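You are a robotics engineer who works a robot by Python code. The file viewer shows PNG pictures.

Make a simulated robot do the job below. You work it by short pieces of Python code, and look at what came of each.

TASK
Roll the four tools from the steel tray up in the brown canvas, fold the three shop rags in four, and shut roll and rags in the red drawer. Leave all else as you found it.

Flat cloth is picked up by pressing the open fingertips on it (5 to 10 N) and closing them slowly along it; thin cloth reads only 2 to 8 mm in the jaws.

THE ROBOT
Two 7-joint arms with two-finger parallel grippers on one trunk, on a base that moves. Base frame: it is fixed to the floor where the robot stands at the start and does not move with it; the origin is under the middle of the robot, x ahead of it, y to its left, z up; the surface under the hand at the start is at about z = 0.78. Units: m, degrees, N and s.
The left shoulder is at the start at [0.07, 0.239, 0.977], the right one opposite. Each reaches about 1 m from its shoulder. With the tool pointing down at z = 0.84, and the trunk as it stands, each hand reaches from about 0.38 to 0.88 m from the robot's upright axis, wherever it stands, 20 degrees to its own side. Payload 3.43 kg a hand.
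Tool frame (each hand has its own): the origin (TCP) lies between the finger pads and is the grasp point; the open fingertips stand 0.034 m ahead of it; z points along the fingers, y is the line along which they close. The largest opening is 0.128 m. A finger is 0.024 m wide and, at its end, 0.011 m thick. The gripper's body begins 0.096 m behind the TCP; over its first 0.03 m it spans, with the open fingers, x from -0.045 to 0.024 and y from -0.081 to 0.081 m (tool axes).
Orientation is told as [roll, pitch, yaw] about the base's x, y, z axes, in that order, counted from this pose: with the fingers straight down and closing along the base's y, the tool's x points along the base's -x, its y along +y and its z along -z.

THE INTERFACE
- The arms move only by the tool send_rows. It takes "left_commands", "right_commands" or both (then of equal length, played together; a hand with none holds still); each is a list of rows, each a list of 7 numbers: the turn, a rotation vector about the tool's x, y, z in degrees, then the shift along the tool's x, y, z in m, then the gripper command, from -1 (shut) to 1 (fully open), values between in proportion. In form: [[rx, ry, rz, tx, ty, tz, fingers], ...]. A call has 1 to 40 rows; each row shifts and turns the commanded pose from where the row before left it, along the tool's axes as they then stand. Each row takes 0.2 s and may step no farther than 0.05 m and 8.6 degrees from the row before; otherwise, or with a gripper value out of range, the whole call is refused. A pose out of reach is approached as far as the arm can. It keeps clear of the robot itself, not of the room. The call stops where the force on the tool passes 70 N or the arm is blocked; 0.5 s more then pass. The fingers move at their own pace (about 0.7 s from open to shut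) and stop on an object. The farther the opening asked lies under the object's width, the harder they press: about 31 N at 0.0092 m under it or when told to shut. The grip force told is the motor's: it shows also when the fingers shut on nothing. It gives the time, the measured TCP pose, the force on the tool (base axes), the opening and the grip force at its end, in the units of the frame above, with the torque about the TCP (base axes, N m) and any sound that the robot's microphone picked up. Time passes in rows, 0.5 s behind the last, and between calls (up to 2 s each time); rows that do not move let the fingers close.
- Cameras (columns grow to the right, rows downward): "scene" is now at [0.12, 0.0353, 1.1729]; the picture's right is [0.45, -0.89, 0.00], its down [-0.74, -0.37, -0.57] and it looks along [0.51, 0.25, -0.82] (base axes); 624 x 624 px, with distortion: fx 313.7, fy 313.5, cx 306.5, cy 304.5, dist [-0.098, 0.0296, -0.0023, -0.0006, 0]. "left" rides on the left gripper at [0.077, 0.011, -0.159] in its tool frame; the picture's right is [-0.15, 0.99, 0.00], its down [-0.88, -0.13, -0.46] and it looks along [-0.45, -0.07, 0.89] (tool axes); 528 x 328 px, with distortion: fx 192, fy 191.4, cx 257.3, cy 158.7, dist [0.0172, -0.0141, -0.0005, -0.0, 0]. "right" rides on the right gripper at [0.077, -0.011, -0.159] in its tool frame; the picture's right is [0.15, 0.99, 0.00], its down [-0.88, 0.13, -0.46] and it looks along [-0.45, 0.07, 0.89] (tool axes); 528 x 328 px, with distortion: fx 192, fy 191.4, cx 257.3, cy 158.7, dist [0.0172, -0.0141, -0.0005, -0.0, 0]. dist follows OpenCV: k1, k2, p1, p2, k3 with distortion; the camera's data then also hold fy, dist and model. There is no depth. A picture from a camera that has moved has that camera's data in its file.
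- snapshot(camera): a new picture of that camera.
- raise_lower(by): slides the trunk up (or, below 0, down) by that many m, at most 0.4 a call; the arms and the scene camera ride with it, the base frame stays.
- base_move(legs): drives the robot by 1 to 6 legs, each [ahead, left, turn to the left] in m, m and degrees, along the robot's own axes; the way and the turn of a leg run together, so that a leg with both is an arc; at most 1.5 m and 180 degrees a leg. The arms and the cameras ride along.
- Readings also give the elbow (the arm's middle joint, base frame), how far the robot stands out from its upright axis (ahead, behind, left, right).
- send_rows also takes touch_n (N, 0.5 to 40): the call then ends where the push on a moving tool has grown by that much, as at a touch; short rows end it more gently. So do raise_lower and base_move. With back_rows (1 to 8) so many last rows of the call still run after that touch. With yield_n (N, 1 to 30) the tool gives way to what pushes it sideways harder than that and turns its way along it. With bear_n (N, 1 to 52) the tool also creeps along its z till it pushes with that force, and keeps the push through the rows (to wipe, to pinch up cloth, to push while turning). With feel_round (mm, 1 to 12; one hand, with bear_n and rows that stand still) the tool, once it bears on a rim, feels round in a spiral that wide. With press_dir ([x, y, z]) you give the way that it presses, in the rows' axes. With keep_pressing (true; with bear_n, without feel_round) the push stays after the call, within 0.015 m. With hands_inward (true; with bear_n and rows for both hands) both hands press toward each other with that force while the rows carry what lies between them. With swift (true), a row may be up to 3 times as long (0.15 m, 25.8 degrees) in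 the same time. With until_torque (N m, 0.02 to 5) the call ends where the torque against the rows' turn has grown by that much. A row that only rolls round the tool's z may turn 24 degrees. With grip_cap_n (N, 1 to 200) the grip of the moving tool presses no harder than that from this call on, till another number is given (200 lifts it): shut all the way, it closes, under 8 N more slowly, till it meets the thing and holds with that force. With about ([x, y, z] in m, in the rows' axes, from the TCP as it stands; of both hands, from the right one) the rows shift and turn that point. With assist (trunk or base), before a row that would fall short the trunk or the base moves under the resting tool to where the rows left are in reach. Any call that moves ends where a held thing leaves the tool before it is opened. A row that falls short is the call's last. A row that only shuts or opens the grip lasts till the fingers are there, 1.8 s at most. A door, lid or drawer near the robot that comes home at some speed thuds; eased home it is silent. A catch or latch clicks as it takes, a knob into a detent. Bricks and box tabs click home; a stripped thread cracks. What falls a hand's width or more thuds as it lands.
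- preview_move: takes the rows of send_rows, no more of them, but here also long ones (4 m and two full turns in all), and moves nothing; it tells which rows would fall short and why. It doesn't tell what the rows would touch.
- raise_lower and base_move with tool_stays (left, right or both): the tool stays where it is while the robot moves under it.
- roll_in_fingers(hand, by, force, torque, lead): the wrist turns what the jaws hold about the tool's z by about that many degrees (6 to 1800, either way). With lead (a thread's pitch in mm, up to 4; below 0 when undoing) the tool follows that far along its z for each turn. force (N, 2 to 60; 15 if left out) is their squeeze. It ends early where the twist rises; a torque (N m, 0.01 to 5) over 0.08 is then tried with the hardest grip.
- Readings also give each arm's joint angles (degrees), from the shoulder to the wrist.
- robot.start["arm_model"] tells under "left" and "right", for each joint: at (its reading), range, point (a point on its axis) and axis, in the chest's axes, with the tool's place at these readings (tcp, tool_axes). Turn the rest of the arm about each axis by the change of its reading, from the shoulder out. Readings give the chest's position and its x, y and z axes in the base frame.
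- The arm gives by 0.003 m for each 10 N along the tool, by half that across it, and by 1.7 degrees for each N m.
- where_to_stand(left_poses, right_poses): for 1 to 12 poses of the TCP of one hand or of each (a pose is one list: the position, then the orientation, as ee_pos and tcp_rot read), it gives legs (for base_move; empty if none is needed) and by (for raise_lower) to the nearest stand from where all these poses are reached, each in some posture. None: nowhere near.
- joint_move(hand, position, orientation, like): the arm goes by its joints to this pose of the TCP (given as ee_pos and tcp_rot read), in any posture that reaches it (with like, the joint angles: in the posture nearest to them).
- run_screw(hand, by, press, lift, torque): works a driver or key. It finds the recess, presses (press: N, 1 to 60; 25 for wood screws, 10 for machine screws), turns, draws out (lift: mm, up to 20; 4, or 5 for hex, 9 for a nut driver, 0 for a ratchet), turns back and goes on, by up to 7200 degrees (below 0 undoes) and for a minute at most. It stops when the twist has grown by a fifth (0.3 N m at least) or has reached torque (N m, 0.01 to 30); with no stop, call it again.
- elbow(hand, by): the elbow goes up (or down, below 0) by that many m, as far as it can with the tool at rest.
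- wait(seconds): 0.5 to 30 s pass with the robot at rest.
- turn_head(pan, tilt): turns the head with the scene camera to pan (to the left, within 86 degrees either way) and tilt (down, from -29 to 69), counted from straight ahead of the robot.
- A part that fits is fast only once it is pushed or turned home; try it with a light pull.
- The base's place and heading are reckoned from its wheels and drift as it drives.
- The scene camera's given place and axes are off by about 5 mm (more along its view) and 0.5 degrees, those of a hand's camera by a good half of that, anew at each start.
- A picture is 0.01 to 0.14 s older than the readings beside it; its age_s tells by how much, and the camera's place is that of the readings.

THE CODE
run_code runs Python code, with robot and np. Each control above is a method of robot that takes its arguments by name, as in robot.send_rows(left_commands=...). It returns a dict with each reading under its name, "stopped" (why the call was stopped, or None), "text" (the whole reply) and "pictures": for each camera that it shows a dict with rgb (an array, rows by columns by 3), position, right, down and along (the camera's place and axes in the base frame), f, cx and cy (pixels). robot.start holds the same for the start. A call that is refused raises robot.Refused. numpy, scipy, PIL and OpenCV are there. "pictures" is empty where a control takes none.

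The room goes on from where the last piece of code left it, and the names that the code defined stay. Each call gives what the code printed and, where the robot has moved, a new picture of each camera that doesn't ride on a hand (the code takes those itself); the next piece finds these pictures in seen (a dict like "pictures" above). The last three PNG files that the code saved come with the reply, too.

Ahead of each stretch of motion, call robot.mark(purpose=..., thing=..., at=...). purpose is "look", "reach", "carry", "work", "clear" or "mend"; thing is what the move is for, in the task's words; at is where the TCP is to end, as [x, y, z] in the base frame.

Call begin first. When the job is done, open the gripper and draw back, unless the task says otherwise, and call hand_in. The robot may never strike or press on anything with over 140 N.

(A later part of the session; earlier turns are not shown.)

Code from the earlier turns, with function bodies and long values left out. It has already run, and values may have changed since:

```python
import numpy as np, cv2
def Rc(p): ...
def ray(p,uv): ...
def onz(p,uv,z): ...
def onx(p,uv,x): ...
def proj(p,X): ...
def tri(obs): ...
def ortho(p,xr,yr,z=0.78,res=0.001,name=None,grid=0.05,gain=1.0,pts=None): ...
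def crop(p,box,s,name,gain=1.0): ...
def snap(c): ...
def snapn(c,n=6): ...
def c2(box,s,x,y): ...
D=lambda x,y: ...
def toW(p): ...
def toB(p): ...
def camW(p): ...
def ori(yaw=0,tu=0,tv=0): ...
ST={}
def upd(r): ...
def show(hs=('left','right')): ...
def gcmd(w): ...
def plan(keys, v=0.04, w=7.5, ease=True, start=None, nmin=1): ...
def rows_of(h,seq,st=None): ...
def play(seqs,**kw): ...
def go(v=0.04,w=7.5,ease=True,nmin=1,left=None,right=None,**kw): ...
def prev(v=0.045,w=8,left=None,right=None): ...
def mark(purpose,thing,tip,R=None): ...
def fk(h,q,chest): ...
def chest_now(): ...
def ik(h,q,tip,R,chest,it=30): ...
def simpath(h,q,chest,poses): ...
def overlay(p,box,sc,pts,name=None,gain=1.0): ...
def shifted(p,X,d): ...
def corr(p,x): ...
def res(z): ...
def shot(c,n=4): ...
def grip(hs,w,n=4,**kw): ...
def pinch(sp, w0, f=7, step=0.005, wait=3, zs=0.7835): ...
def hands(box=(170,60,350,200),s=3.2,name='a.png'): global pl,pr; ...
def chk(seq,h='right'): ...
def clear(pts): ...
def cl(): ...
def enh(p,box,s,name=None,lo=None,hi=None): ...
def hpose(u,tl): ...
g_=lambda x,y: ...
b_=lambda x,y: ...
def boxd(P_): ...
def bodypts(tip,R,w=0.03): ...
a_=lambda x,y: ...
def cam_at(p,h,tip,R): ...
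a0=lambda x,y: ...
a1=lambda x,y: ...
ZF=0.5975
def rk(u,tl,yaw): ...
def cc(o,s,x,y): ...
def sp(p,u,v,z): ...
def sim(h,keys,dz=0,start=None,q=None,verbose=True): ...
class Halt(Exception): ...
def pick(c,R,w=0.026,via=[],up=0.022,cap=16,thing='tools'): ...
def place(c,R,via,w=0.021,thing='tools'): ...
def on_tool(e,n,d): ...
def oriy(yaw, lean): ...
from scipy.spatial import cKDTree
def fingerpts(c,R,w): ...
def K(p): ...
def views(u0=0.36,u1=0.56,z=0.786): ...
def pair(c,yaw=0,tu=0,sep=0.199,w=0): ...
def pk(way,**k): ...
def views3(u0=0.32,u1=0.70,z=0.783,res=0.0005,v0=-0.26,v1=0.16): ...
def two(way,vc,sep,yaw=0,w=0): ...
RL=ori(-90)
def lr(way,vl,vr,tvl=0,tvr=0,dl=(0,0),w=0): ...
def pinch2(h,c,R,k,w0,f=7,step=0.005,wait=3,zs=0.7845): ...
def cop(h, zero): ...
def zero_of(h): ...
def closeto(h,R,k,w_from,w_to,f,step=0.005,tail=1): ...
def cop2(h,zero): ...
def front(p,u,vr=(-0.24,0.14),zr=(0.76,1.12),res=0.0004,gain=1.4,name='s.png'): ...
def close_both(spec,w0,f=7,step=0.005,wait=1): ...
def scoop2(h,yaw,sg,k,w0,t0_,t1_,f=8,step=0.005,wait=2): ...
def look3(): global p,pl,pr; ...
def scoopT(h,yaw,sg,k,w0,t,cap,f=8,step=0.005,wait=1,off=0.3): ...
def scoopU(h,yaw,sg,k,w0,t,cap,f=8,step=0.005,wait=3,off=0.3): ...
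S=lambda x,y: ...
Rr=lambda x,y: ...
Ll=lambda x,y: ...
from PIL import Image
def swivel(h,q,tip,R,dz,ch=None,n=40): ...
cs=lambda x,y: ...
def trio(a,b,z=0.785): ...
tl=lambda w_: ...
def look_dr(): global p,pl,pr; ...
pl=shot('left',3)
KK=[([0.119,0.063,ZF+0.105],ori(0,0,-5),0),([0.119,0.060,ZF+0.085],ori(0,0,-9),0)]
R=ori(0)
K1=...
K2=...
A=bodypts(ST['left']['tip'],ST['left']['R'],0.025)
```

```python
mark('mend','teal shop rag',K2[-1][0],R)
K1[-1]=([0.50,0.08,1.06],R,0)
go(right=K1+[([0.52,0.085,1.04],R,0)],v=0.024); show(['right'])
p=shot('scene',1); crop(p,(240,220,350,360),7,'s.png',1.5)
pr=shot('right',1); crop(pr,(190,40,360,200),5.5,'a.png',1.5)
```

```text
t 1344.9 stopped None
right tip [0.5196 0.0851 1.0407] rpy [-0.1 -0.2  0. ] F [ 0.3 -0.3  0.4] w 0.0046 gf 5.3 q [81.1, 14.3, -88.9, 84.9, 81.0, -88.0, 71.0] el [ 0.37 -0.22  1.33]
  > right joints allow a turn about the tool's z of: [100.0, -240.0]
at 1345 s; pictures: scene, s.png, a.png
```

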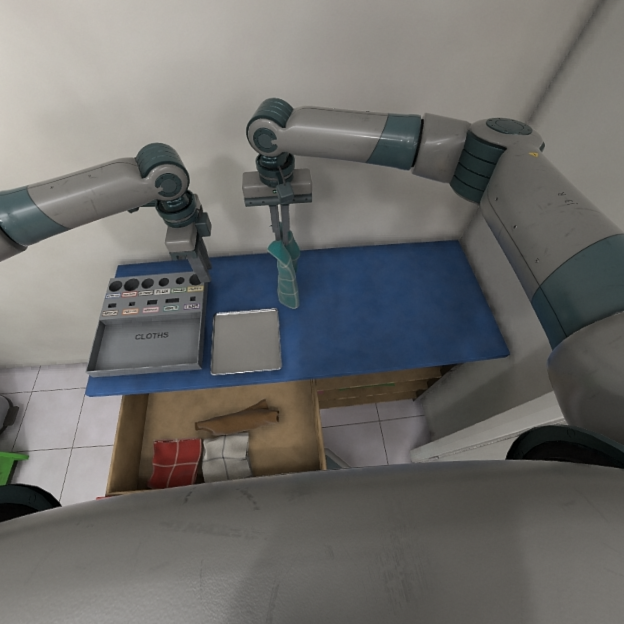

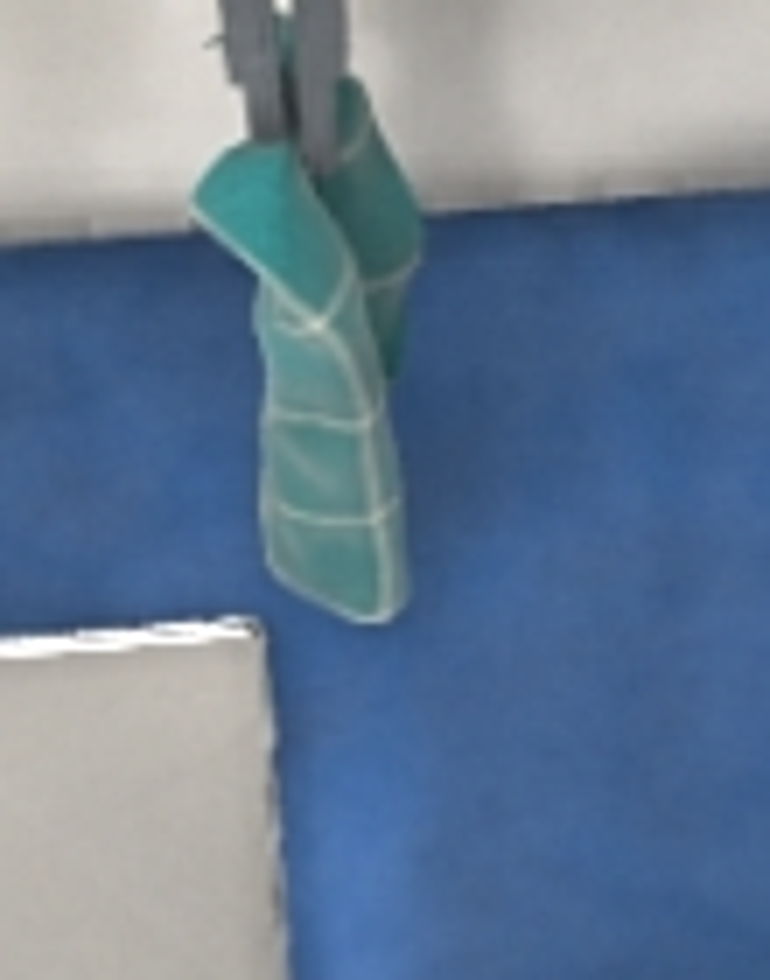

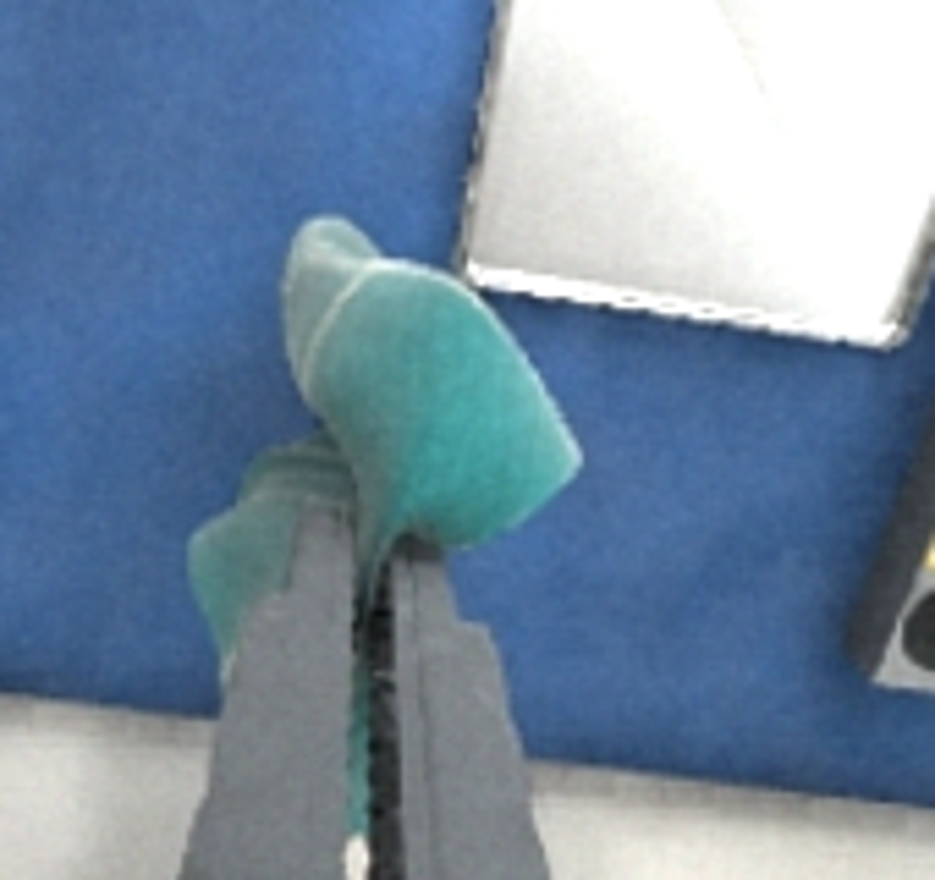

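```python
K2=[([0.52,v_,z],R,0) for v_,z in [(0.06,1.025),(0.01,1.0),(-0.07,0.935),(-0.145,0.86),(-0.20,0.806)]]
sim('right',K2)
go(right=K2,v=0.02); show(['right']); cl()
def look_b(u0=0.40,u1=0.64,v0=-0.26,v1=0.12):
    global p,pr,pl
    p=shot('scene',3); pr=shot('right',3); pl=shot('left',3)
    ortho(p,(u0,u1),(v0,v1),z=0.783,res=0.0004,grid=0.02,gain=1.5,name='s.png')
    ortho(pr,(u0,u1),(v0,v1),z=0.783,res=0.0004,grid=0.02,gain=1.4,name='a.png')
look_b()
```

```text
right [0.52  0.06  1.025] clear 0.140 err 0.000 [ 80.  17. -90.  85.  80. -87.  69.] [ 0.37 -0.24  1.32]
right [0.52 0.01 1.  ] clear 0.140 err 0.000 [ 78.  23. -90.  88.  79. -85.  66.] [ 0.36 -0.28  1.31]
right [ 0.52  -0.07   0.935] clear 0.107 err 0.000 [ 73.  30. -92.  88.  75. -79.  60.] [ 0.33 -0.34  1.28]
right [ 0.52  -0.145  0.86 ] clear 0.077 err 0.000 [ 67.  35. -94.  82.  73. -71.  51.] [ 0.3  -0.37  1.25]
right [ 0.52  -0.2    0.806] clear 0.062 err 0.000 [ 63.  37. -95.  75.  73. -65.  43.] [ 0.28 -0.38  1.23]
t 1351.9 stopped None
right tip [ 0.5202 -0.2004  0.8045] rpy [ 0.1 -0.1  0. ] F [ 0.6 -0.1  0.4] w 0.0049 gf 5.0 q [62.5, 37.5, -93.8, 75.7, 72.5, -64.9, 43.2] el [ 0.27 -0.38  1.23]
  > right joints allow a turn about the tool's z of: [130.0, -210.0]
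clear now 0.058 stands out [0.69, 0.3, 0.54, 0.55] chest [-0.1113  0.0876  1.3949]
at 1352 s; pictures: scene, s.png, a.png
```

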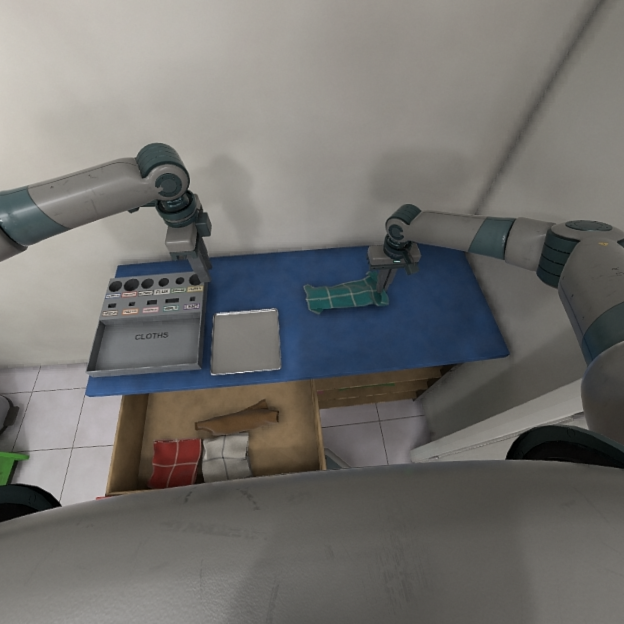

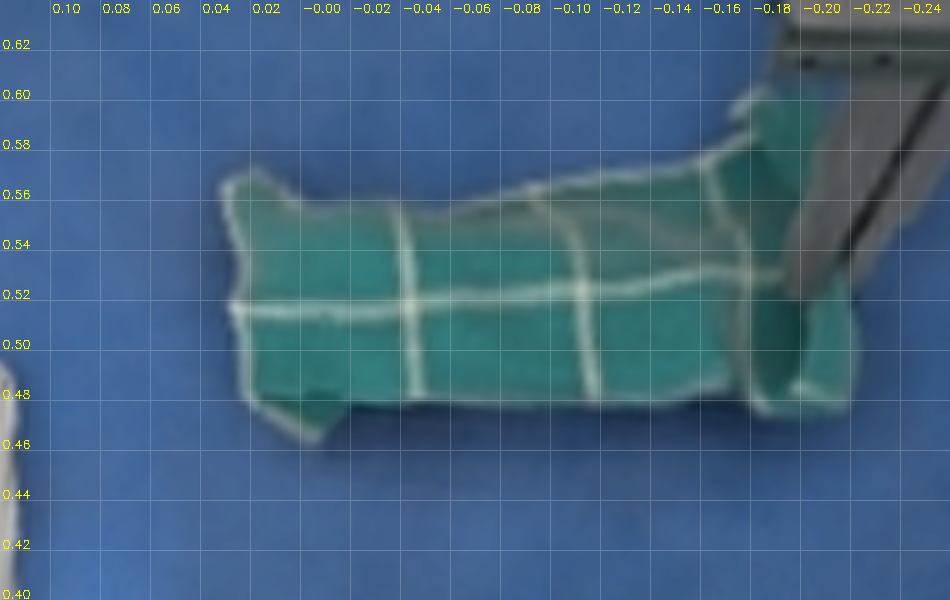

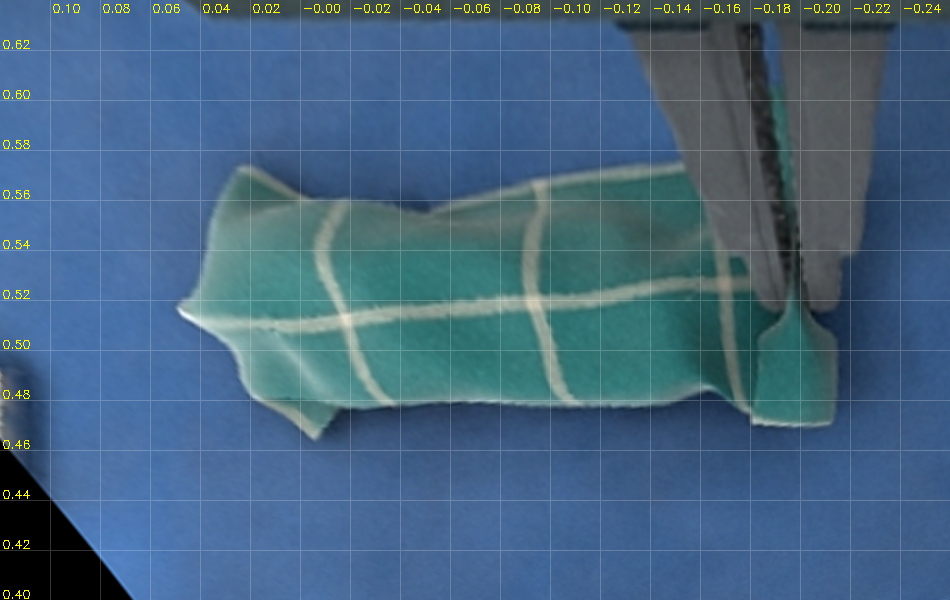

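```python
KK=[([0.52,-0.165,0.875],ori(0),0),([0.52,-0.085,0.975],ori(0),0),([0.51,-0.02,1.055],ori(15),0),([0.43,0.01,1.07],ori(80),0),([0.31,0.06,1.07],ori(140),0),([0.205,0.13,1.045],ori(172),0),([0.16,0.185,0.965],ori(180),0),([0.12,0.214,0.878],ori(180),0)]
sim('right',KK); prev(right=KK)
mark('mend','teal shop rag',KK[-1][0],ori(180))
go(right=KK,v=0.026,w=6.5); show(['right']); cl()
```

```text
right [ 0.52  -0.165  0.875] clear 0.061 err 0.000 [ 68.  38. -93.  84.  74. -72.  50.] [ 0.29 -0.39  1.26]
right [ 0.52  -0.085  0.975] clear 0.069 err 0.000 [ 76.  33. -91.  91.  77. -82.  60.] [ 0.32 -0.36  1.3 ]
right [ 0.51  -0.02   1.055] clear 0.102 err 0.000 [ 82.  27. -89.  94.  83. -88.  52.] [ 0.35 -0.32  1.34]
right [0.43 0.01 1.07] clear 0.122 err 0.000 [ 84.  27. -91. 109.  84. -88.   2.] [ 0.35 -0.32  1.35]
right [0.31 0.06 1.07] clear 0.126 err 0.000 [ 85.  21. -94. 126.  83. -88. -35.] [ 0.37 -0.27  1.36]
right [0.205 0.13  1.045] clear 0.164 err 0.000 [ 83.   5. -99. 131.  78. -88. -45.] [ 0.38 -0.16  1.33]
right [0.16  0.185 0.965] clear 0.212 err 0.000 [  75.   -5. -108.  124.   68.  -86.  -48.] [ 0.36 -0.08  1.27]
right [0.12  0.214 0.878] clear 0.212 err 0.000 [  65.  -10. -116.  115.   59.  -83.  -47.] [ 0.33 -0.05  1.21]
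32 rows: every row is in reach
t 1363.2 stopped None
right tip [0.1201 0.2133 0.8771] rpy [   0.3    0.2 -179.9] F [ 0.2 -0.2  0.9] w 0.0046 gf 5.1 q [65.5, -10.2, -116.3, 116.1, 58.6, -83.3, -45.8] el [ 0.33 -0.04  1.21]
  > right joints allow a turn about the tool's z of: [250.0, -140.0]
clear now 0.214 stands out [0.65, 0.3, 0.54, 0.31] chest [-0.1122  0.0901  1.3926]
at 1363 s; pictures: scene
```

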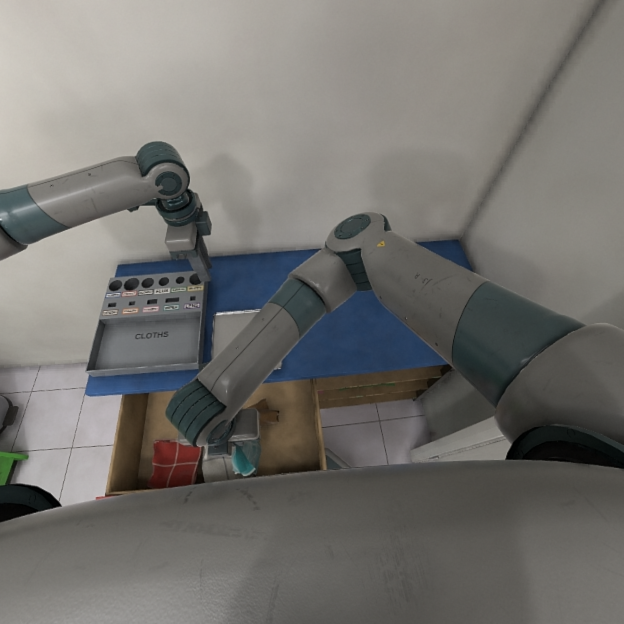

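```python
p=shot('scene',3); pr=shot('right',3); pl=shot('left',3)
crop(pr,(170,40,370,200),5,'a.png',1.5); crop(p,(170,390,320,490),7,'s.png',1.7); crop(pl,(20,40,220,200),5,'b.png',1.7)
```

```text
at 1364 s; pictures: a.png, s.png, b.png
```

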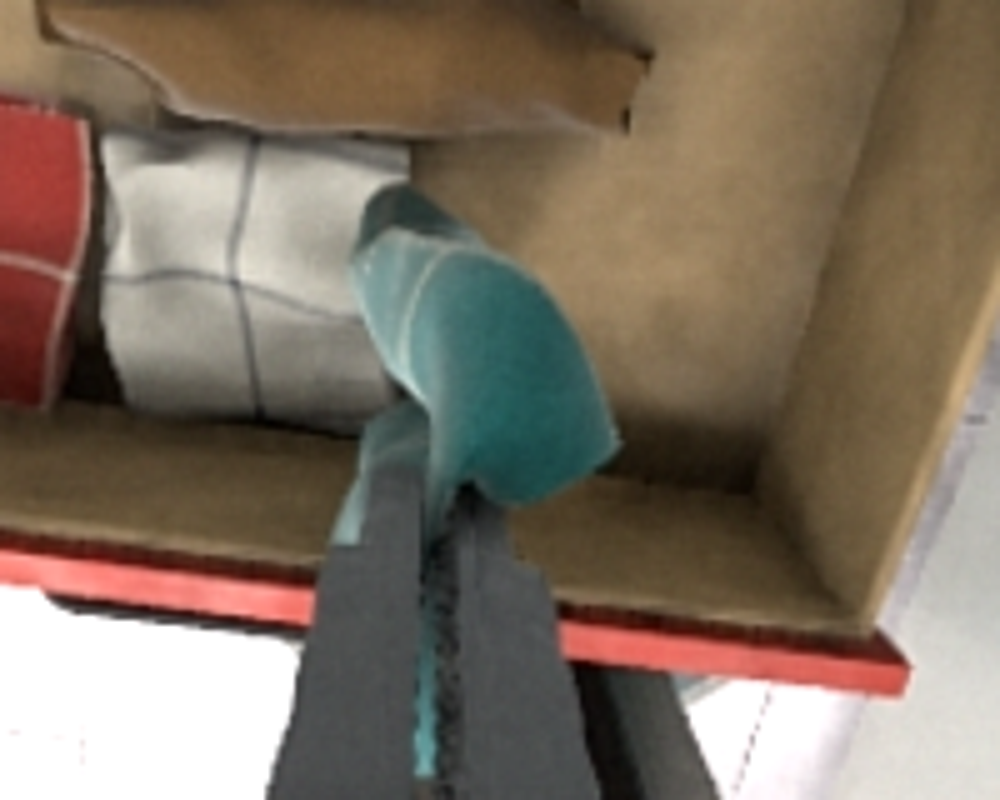

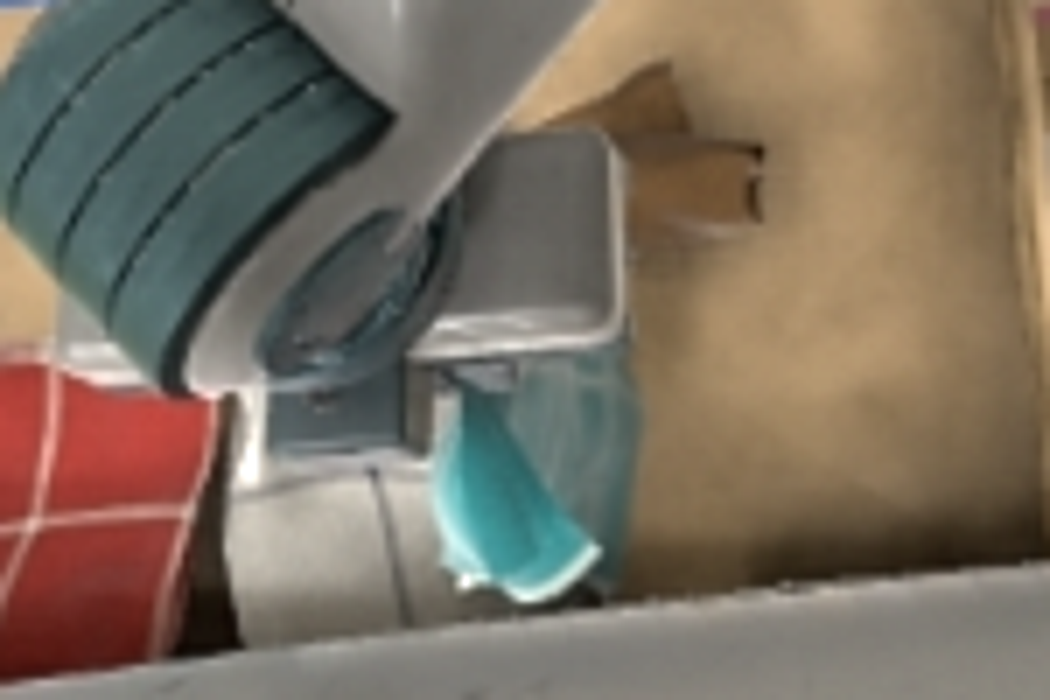

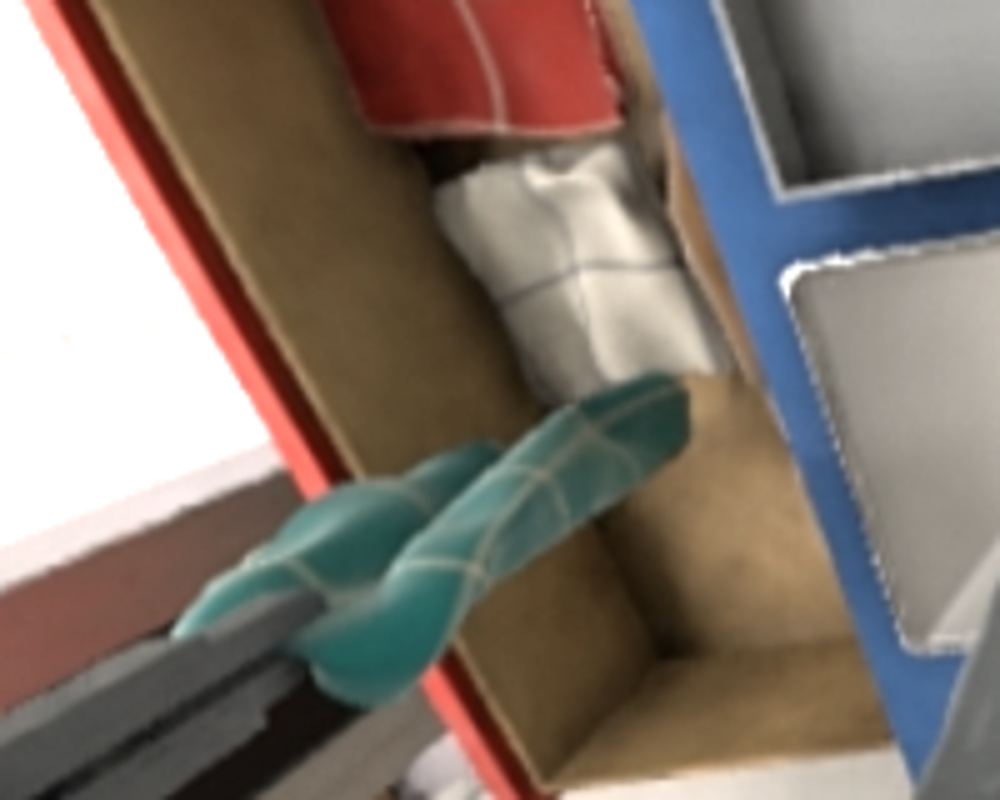

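```python
KK=[([u_,v_,ZF+h],ori(yw,0,tv),0) for u_,v_,h,yw,tv in [(0.120,0.212,0.252,170,0),(0.120,0.186,0.228,172,0),(0.120,0.122,0.177,177,0),(0.120,0.08,0.136,180,-2),(0.120,0.066,0.112,180,-5)]]
sim('right',KK); print(boxd(bodypts(np.array(KK[-1][0]),KK[-1][1],0.005)))
mark('work','teal shop rag',KK[-1][0],KK[-1][1])
go(right=KK,v=0.014); show(['right'])
def look_dr(box=(110,30,380,210)):
    global p,pr,pl
    p=shot('scene',3); pr=shot('right',3); pl=shot('left',3)
    crop(pr,box,4,'a.png',1.6)
    a=ortho(pr,(0.02,0.24),(0.02,0.26),z=ZF+0.003,res=0.0004,grid=0.02,gain=1.7); b=ortho(p,(0.02,0.24),(0.02,0.26),z=ZF+0.003,res=0.0004,grid=0.02,gain=1.9)
    Image.fromarray(np.hstack([a,b])).save('b.png'); crop(pl,(60,70,220,200),6,'s.png',1.7)
look_dr()
```

```text
right [0.12  0.212 0.85 ] clear 0.214 err 0.000 [  62.   -9. -117.  113.   55.  -83.  -39.] [ 0.32 -0.06  1.18]
right [0.12  0.186 0.826] clear 0.214 err 0.000 [  61.   -6. -120.  114.   52.  -80.  -41.] [ 0.32 -0.08  1.17]
right [0.12  0.122 0.774] clear 0.214 err 0.000 [  55.    4. -123.  115.   43.  -79.  -50.] [ 0.3  -0.15  1.13]
right [0.12  0.08  0.734] clear 0.188 err 0.000 [  50.   10. -123.  112.   38.  -78.  -58.] [ 0.27 -0.19  1.11]
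right [0.12  0.066 0.71 ] clear 0.187 err 0.000 [  48.   10. -123.  108.   38.  -79.  -61.] [ 0.26 -0.19  1.09]
[0.112, 0.062, 0.011, 0.396, 0.238]
t 1368.3 stopped None
right tip [0.1197 0.0661 0.7092] rpy [  5.   -0.2 179.8] F [ 0.9 -0.2  0.8] w 0.0046 gf 4.4 q [51.5, 7.3, -128.0, 108.3, 39.8, -75.2, -56.1] el [ 0.28 -0.18  1.11]
  > right joints allow a turn about the tool's z of: [320.0, -130.0]
at 1368 s; pictures: scene, a.png, b.png, s.png
```

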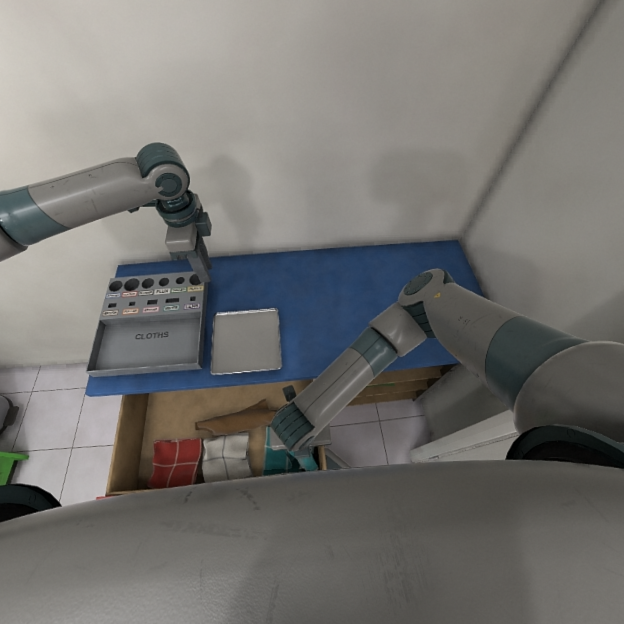

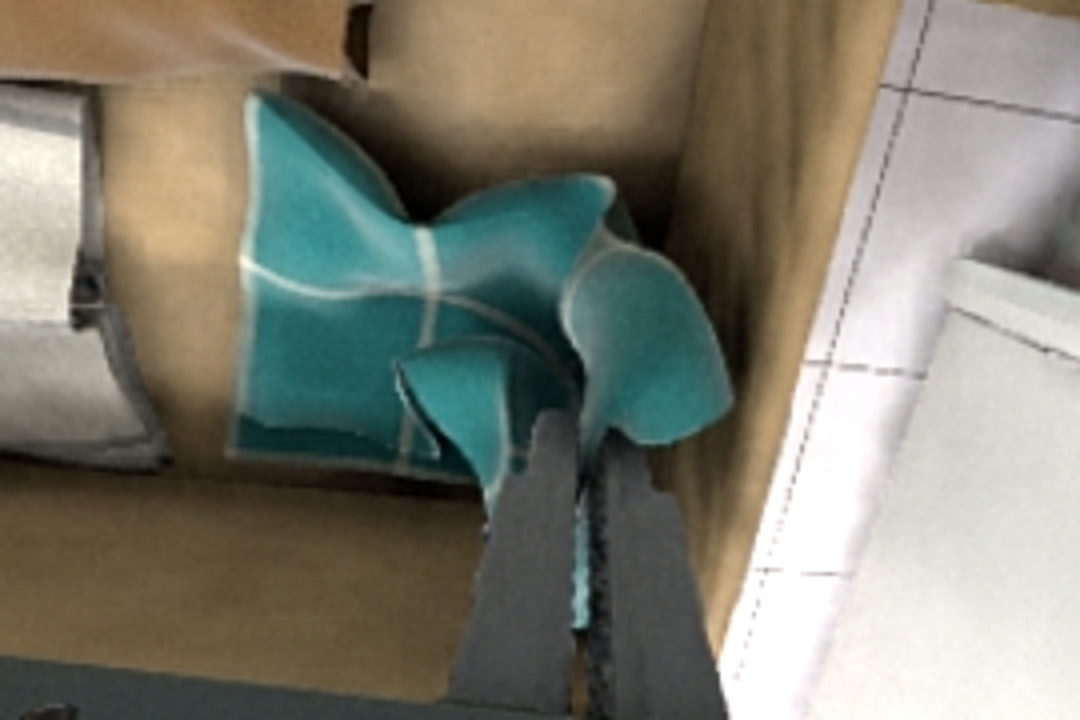

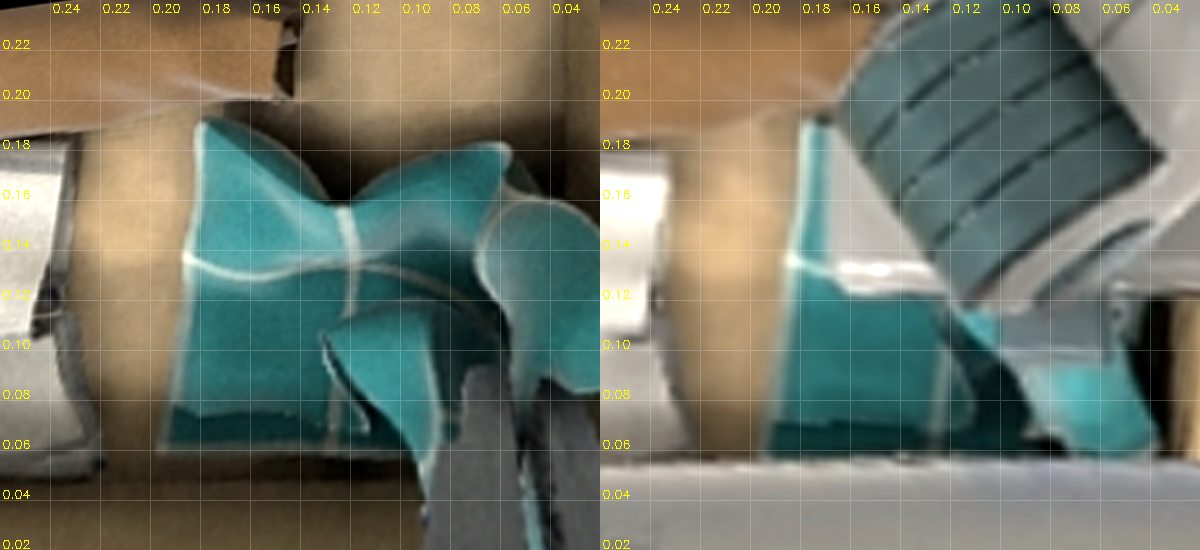

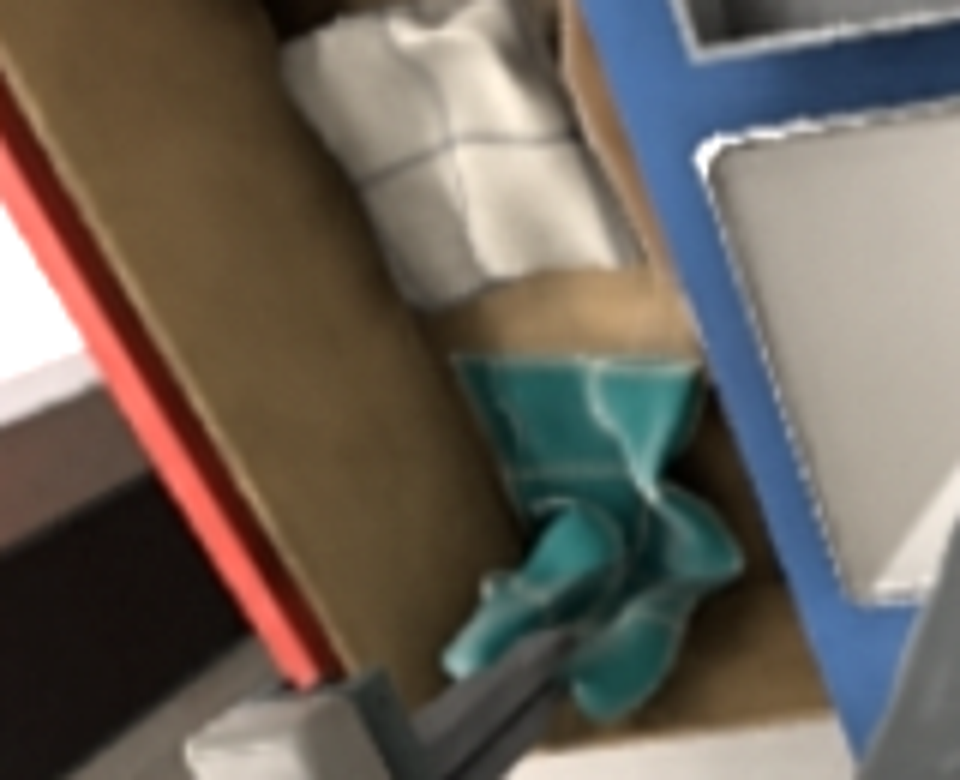

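```python
cr=lambda x,y:c2((110,30),4,x,y); cl_=lambda x,y:c2((60,70),6,x,y)
for nm,a,b in [('crest',(425,228),(652,496)),('far corner',(255,95),(700,368)),('q end',(245,260),(588,365)),('near corner',(230,455),(452,355)),('mid far',(605,182),(740,570)),('flap',(400,362),(565,500))]:
    print(nm,tri([(pr,cr(*a)),(pl,cl_(*b))]))
B=bodypts(ST['right']['tip'],ST['right']['R'],0.005)
for tv in (-25,-32):
    Rl=ori(-90,0,tv)
    KL=[([0.26,0.27,0.90],ori(-90,0,-12),0.0),([0.15,0.19,0.72],Rl,0),([0.14,0.125,0.62],Rl,0),([0.172,0.135,0.606],Rl,0),([0.175,0.19,0.604],Rl,0)]
    for k in KL:
        A=bodypts(np.array(k[0]),k[1],0.0); print(tv,boxd(A),round(cKDTree(B).query(A)[0].min(),3))
    prev(left=KL)
sim('left',KL)
```

```text
crest (array([0.1617, 0.1194, 0.643 ]), [array([-1.2,  1.2]), array([0.7, 0.3])])
far corner (array([0.1921, 0.1762, 0.6082]), [array([ 0.3, -0.4]), array([-0.2, -0.1])])
q end (array([0.1367, 0.1847, 0.6074]), [array([-1.2,  1.6]), array([1. , 0.2])])
near corner (array([0.0554, 0.1983, 0.5928]), [array([-0.1,  0.2]), array([0.2, 0. ])])
mid far (array([0.1832, 0.0625, 0.6272]), [array([ 0.1, -0.1]), array([-0., -0.])])
flap (array([0.1184, 0.1254, 0.6464]), [array([-1.2,  1.5]), array([0.9, 0.2])])
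-25 [0.152, 0.261, 0.299, 0.316, 0.124] 0.119
-25 [0.067, 0.074, 0.158, 0.2, 0.108] 0.044
-25 [0.057, 0.013, 0.093, 0.227, 0.143] 0.011
-25 [0.025, 0.045, 0.103, 0.215, 0.115] 0.029
-25 [0.022, 0.048, 0.158, 0.16, 0.076] 0.08
16 rows: every row is in reach
-32 [0.152, 0.261, 0.299, 0.316, 0.124] 0.119
-32 [0.06, 0.065, 0.163, 0.178, 0.099] 0.06
-32 [0.057, 0.013, 0.097, 0.207, 0.131] 0.033
-32 [0.025, 0.045, 0.107, 0.196, 0.103] 0.056
-32 [0.022, 0.048, 0.162, 0.141, 0.074] 0.102
16 rows: every row is in reach
left [0.26 0.27 0.9 ] clear 0.220 err 0.000 [ 53.  53. -90. 131.  56. -71. -10.] [0.18 0.65 1.22]
left [0.15 0.19 0.72] clear 0.414 err 0.000 [ 27.  47. -95. 112.  34. -34. -14.] [0.09 0.62 1.12]
left [0.14  0.125 0.62 ] clear 0.512 err 0.000 [ 22.  34. -95.  92.  31. -28. -15.] [0.09 0.54 1.05]
left [0.172 0.135 0.606] clear 0.488 err 0.000 [ 27.  32. -99.  87.  39. -23. -18.] [0.12 0.53 1.05]
left [0.175 0.19  0.604] clear 0.485 err 0.000 [  30.   37. -104.   87.   44.  -17.  -22.] [0.12 0.56 1.08]
at 1368 s; pictures: scene
```

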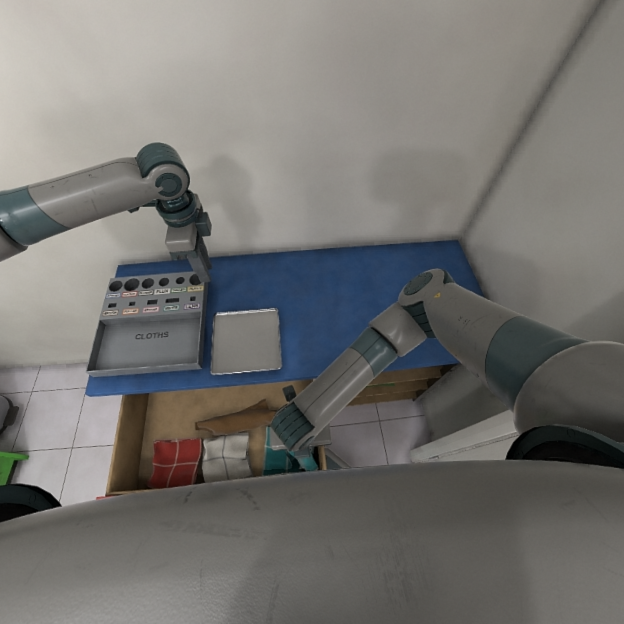

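```python
Rl=ori(-90,-2,-34)
KL=[([0.33,0.275,0.97],ori(-90,0,-8),0.01),([0.19,0.25,0.85],ori(-90,-1,-22),0.0),([0.148,0.19,0.73],Rl,0),([0.141,0.135,0.665],Rl,0)]
for k in KL+[([0.14,0.105,0.622],Rl,0),([0.134,0.105,0.609],Rl,0.1)]:
    A=bodypts(np.array(k[0]),k[1],k[2]); print(boxd(A),round(cKDTree(B).query(A)[0].min(),3))
prev(left=KL+[([0.14,0.105,0.622],Rl,0),([0.134,0.105,0.609],Rl,0.1)])
mark('mend','teal shop rag',[0.134,0.105,0.609],Rl)
go(left=KL,v=0.032); show(['left'])
pl=shot('left',3); pr=shot('right',3)
crop(pl,(130,40,390,220),4,'s.png',1.7); crop(pr,(110,30,380,210),4,'a.png',1.6)
```

```text
[0.223, 0.357, 0.349, 0.361, 0.185] 0.171
[0.119, 0.174, 0.258, 0.259, 0.136] 0.093
[0.061, 0.074, 0.165, 0.175, 0.096] 0.065
[0.051, 0.019, 0.108, 0.197, 0.116] 0.029
[0.051, 0.017, 0.078, 0.222, 0.136] 0.025
[0.057, 0.011, 0.078, 0.222, 0.14] 0.029
17 rows: every row is in reach
t 1372.5 stopped None
left tip [0.1387 0.1362 0.6667] rpy [ -2.7 -34.  -89.3] F [-0.5 -0.5  0. ] w 0.0 gf 24.4 q [24.4, 38.4, -94.5, 101.0, 37.3, -30.4, -17.5] el [0.09 0.57 1.07]
  > left joints allow a turn about the tool's z of: [250.0, -270.0]
at 1372 s; pictures: scene, s.png, a.png
```

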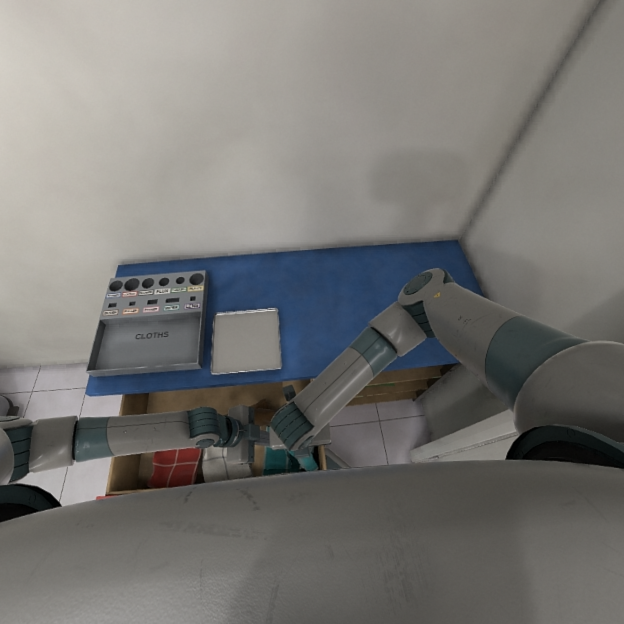

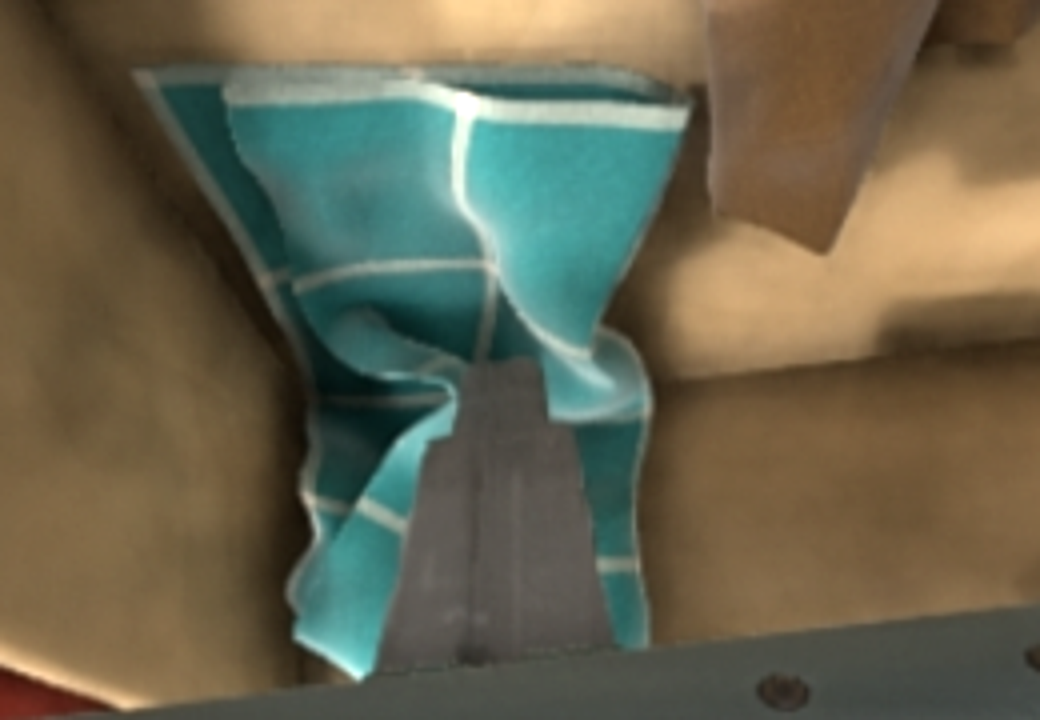

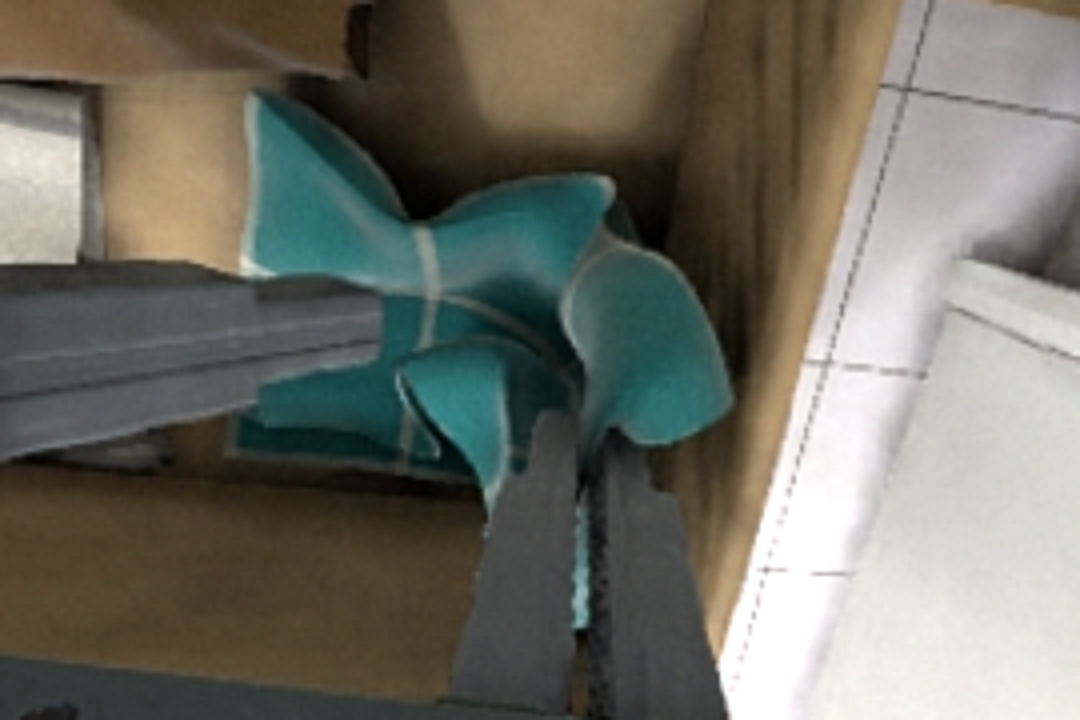

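```python
go(left=[([0.141,0.103,0.624],Rl,0.0)],v=0.012,touch_n=6); show(['left'])
go(left=[([0.137,0.097,0.617],Rl,0.05),([0.134,0.095,0.612],Rl,0.098)],v=0.004,nmin=9); show(['left','right'])
pl=shot('left',3); pr=shot('right',3)
crop(pl,(130,40,390,220),4,'s.png',1.7); crop(pr,(110,30,380,210),4,'a.png',1.6)
```

```text
t 1375.2 stopped None
left tip [0.1415 0.1032 0.6237] rpy [ -2.  -33.7 -89.2] F [-0.8 -0.  -0.3] w 0.0 gf 24.0 q [22.4, 31.7, -94.3, 91.5, 36.3, -28.0, -18.0] el [0.09 0.53 1.04]
  > left joints allow a turn about the tool's z of: [260.0, -270.0]
t 1377.3 stopped None
left tip [0.1346 0.0951 0.6123] rpy [ -2.5 -34.3 -89.3] F [-0.8 -0.6 -0.3] w 0.0977 gf 0.0 q [22.0, 30.1, -95.1, 88.8, 37.2, -26.0, -19.0] el [0.09 0.52 1.03]
right tip [0.1196 0.0661 0.7094] rpy [  5.   -0.2 179.8] F [ 0.9 -0.2  0.6] w 0.0046 gf 4.6 q [51.6, 7.3, -127.9, 108.2, 40.0, -75.1, -56.2] el [ 0.28 -0.18  1.11]
  > left joints allow a turn about the tool's z of: [260.0, -270.0]
at 1377 s; pictures: scene, s.png, a.png
```

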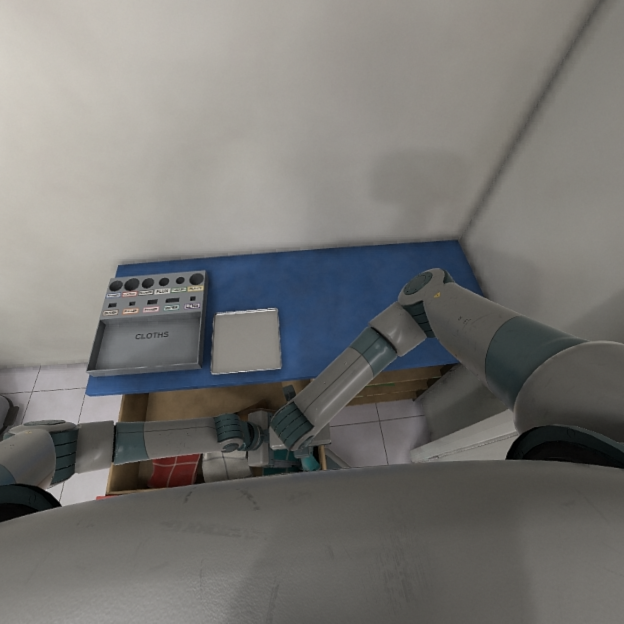

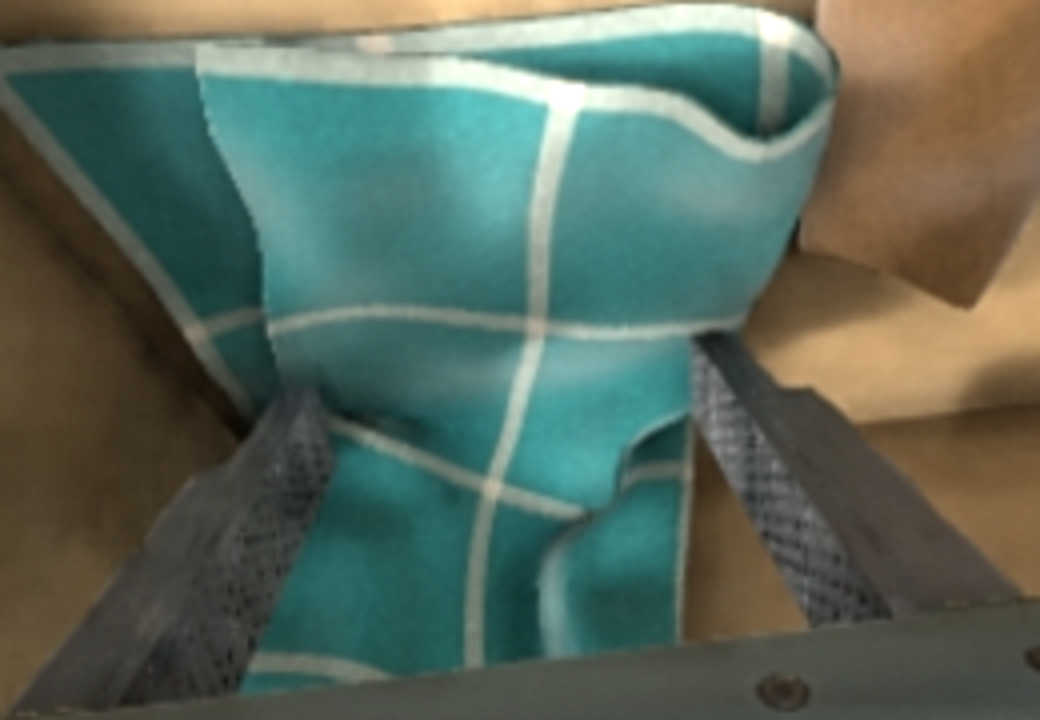

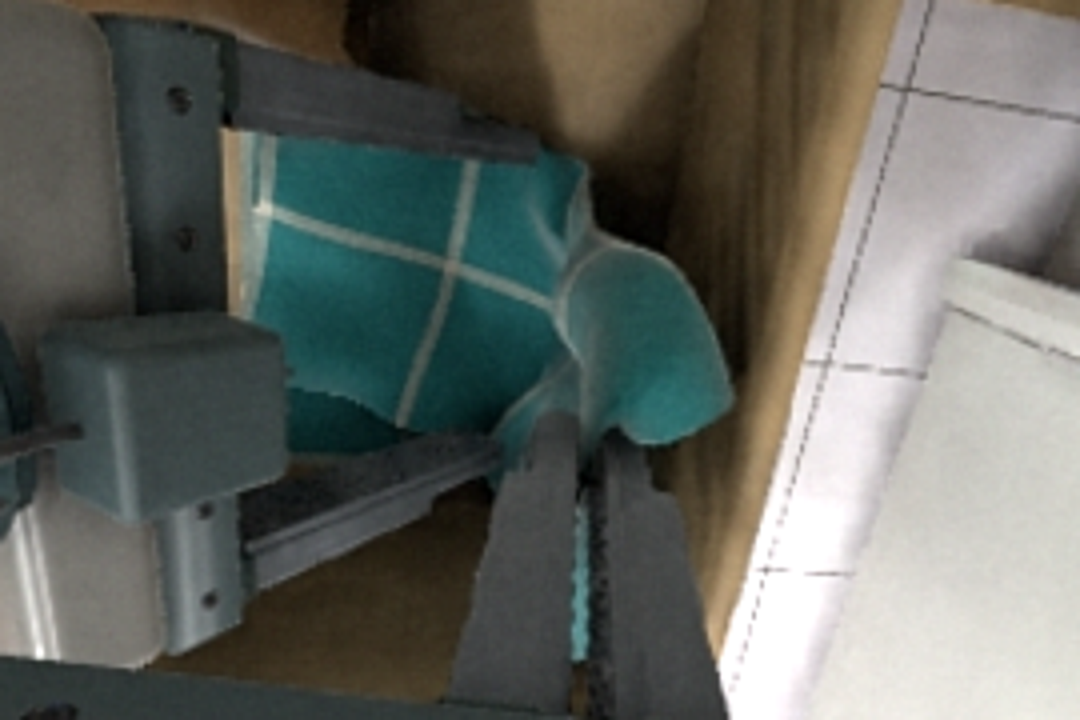

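```python
R2=ori(-90,-11,-24)
KL=[([0.135,0.115,0.635],ori(-90,-3,-33),0.09),([0.137,0.155,0.635],ori(-90,-8,-27),0.02),([0.138,0.163,0.615],R2,0.0)]
for k in KL+[([0.138,0.163,0.605],R2,0),([0.11,0.166,0.605],R2,0)]:
    A=bodypts(np.array(k[0]),k[1],k[2]); print(boxd(A),round(cKDTree(B).query(A)[0].min(),3))
mark('mend','teal shop rag',[0.112,0.166,0.605],R2)
go(left=KL,v=0.012,w=3); show(['left'])
pl=shot('left',3); pr=shot('right',3)
crop(pl,(130,40,390,220),4,'s.png',1.7); crop(pr,(110,30,380,210),4,'a.png',1.6)
a=ortho(pr,(0.02,0.24),(0.02,0.26),z=ZF+0.003,res=0.0004,grid=0.02,gain=1.7); b=ortho(pl,(0.02,0.24),(0.02,0.26),z=ZF+0.003,res=0.0004,grid=0.02,gain=1.7)
Image.fromarray(np.hstack([a,b])).save('b.png')
```

```text
[0.053, 0.014, 0.087, 0.215, 0.133] 0.019
[0.036, 0.027, 0.123, 0.193, 0.105] 0.04
[0.024, 0.036, 0.129, 0.191, 0.097] 0.045
[0.023, 0.036, 0.129, 0.19, 0.094] 0.05
[0.051, 0.008, 0.132, 0.187, 0.12] 0.05
t 1379.7 stopped None
left tip [0.1372 0.1628 0.6151] rpy [-11.6 -23.8 -87.7] F [-1.  -0.1 -0.1] w 0.0 gf 23.4 q [30.3, 32.8, -100.8, 90.7, 52.0, -36.5, -23.4] el [0.13 0.53 1.07]
  > left joints allow a turn about the tool's z of: [220.0, -260.0]
at 1380 s; pictures: scene, s.png, a.png, b.png
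```

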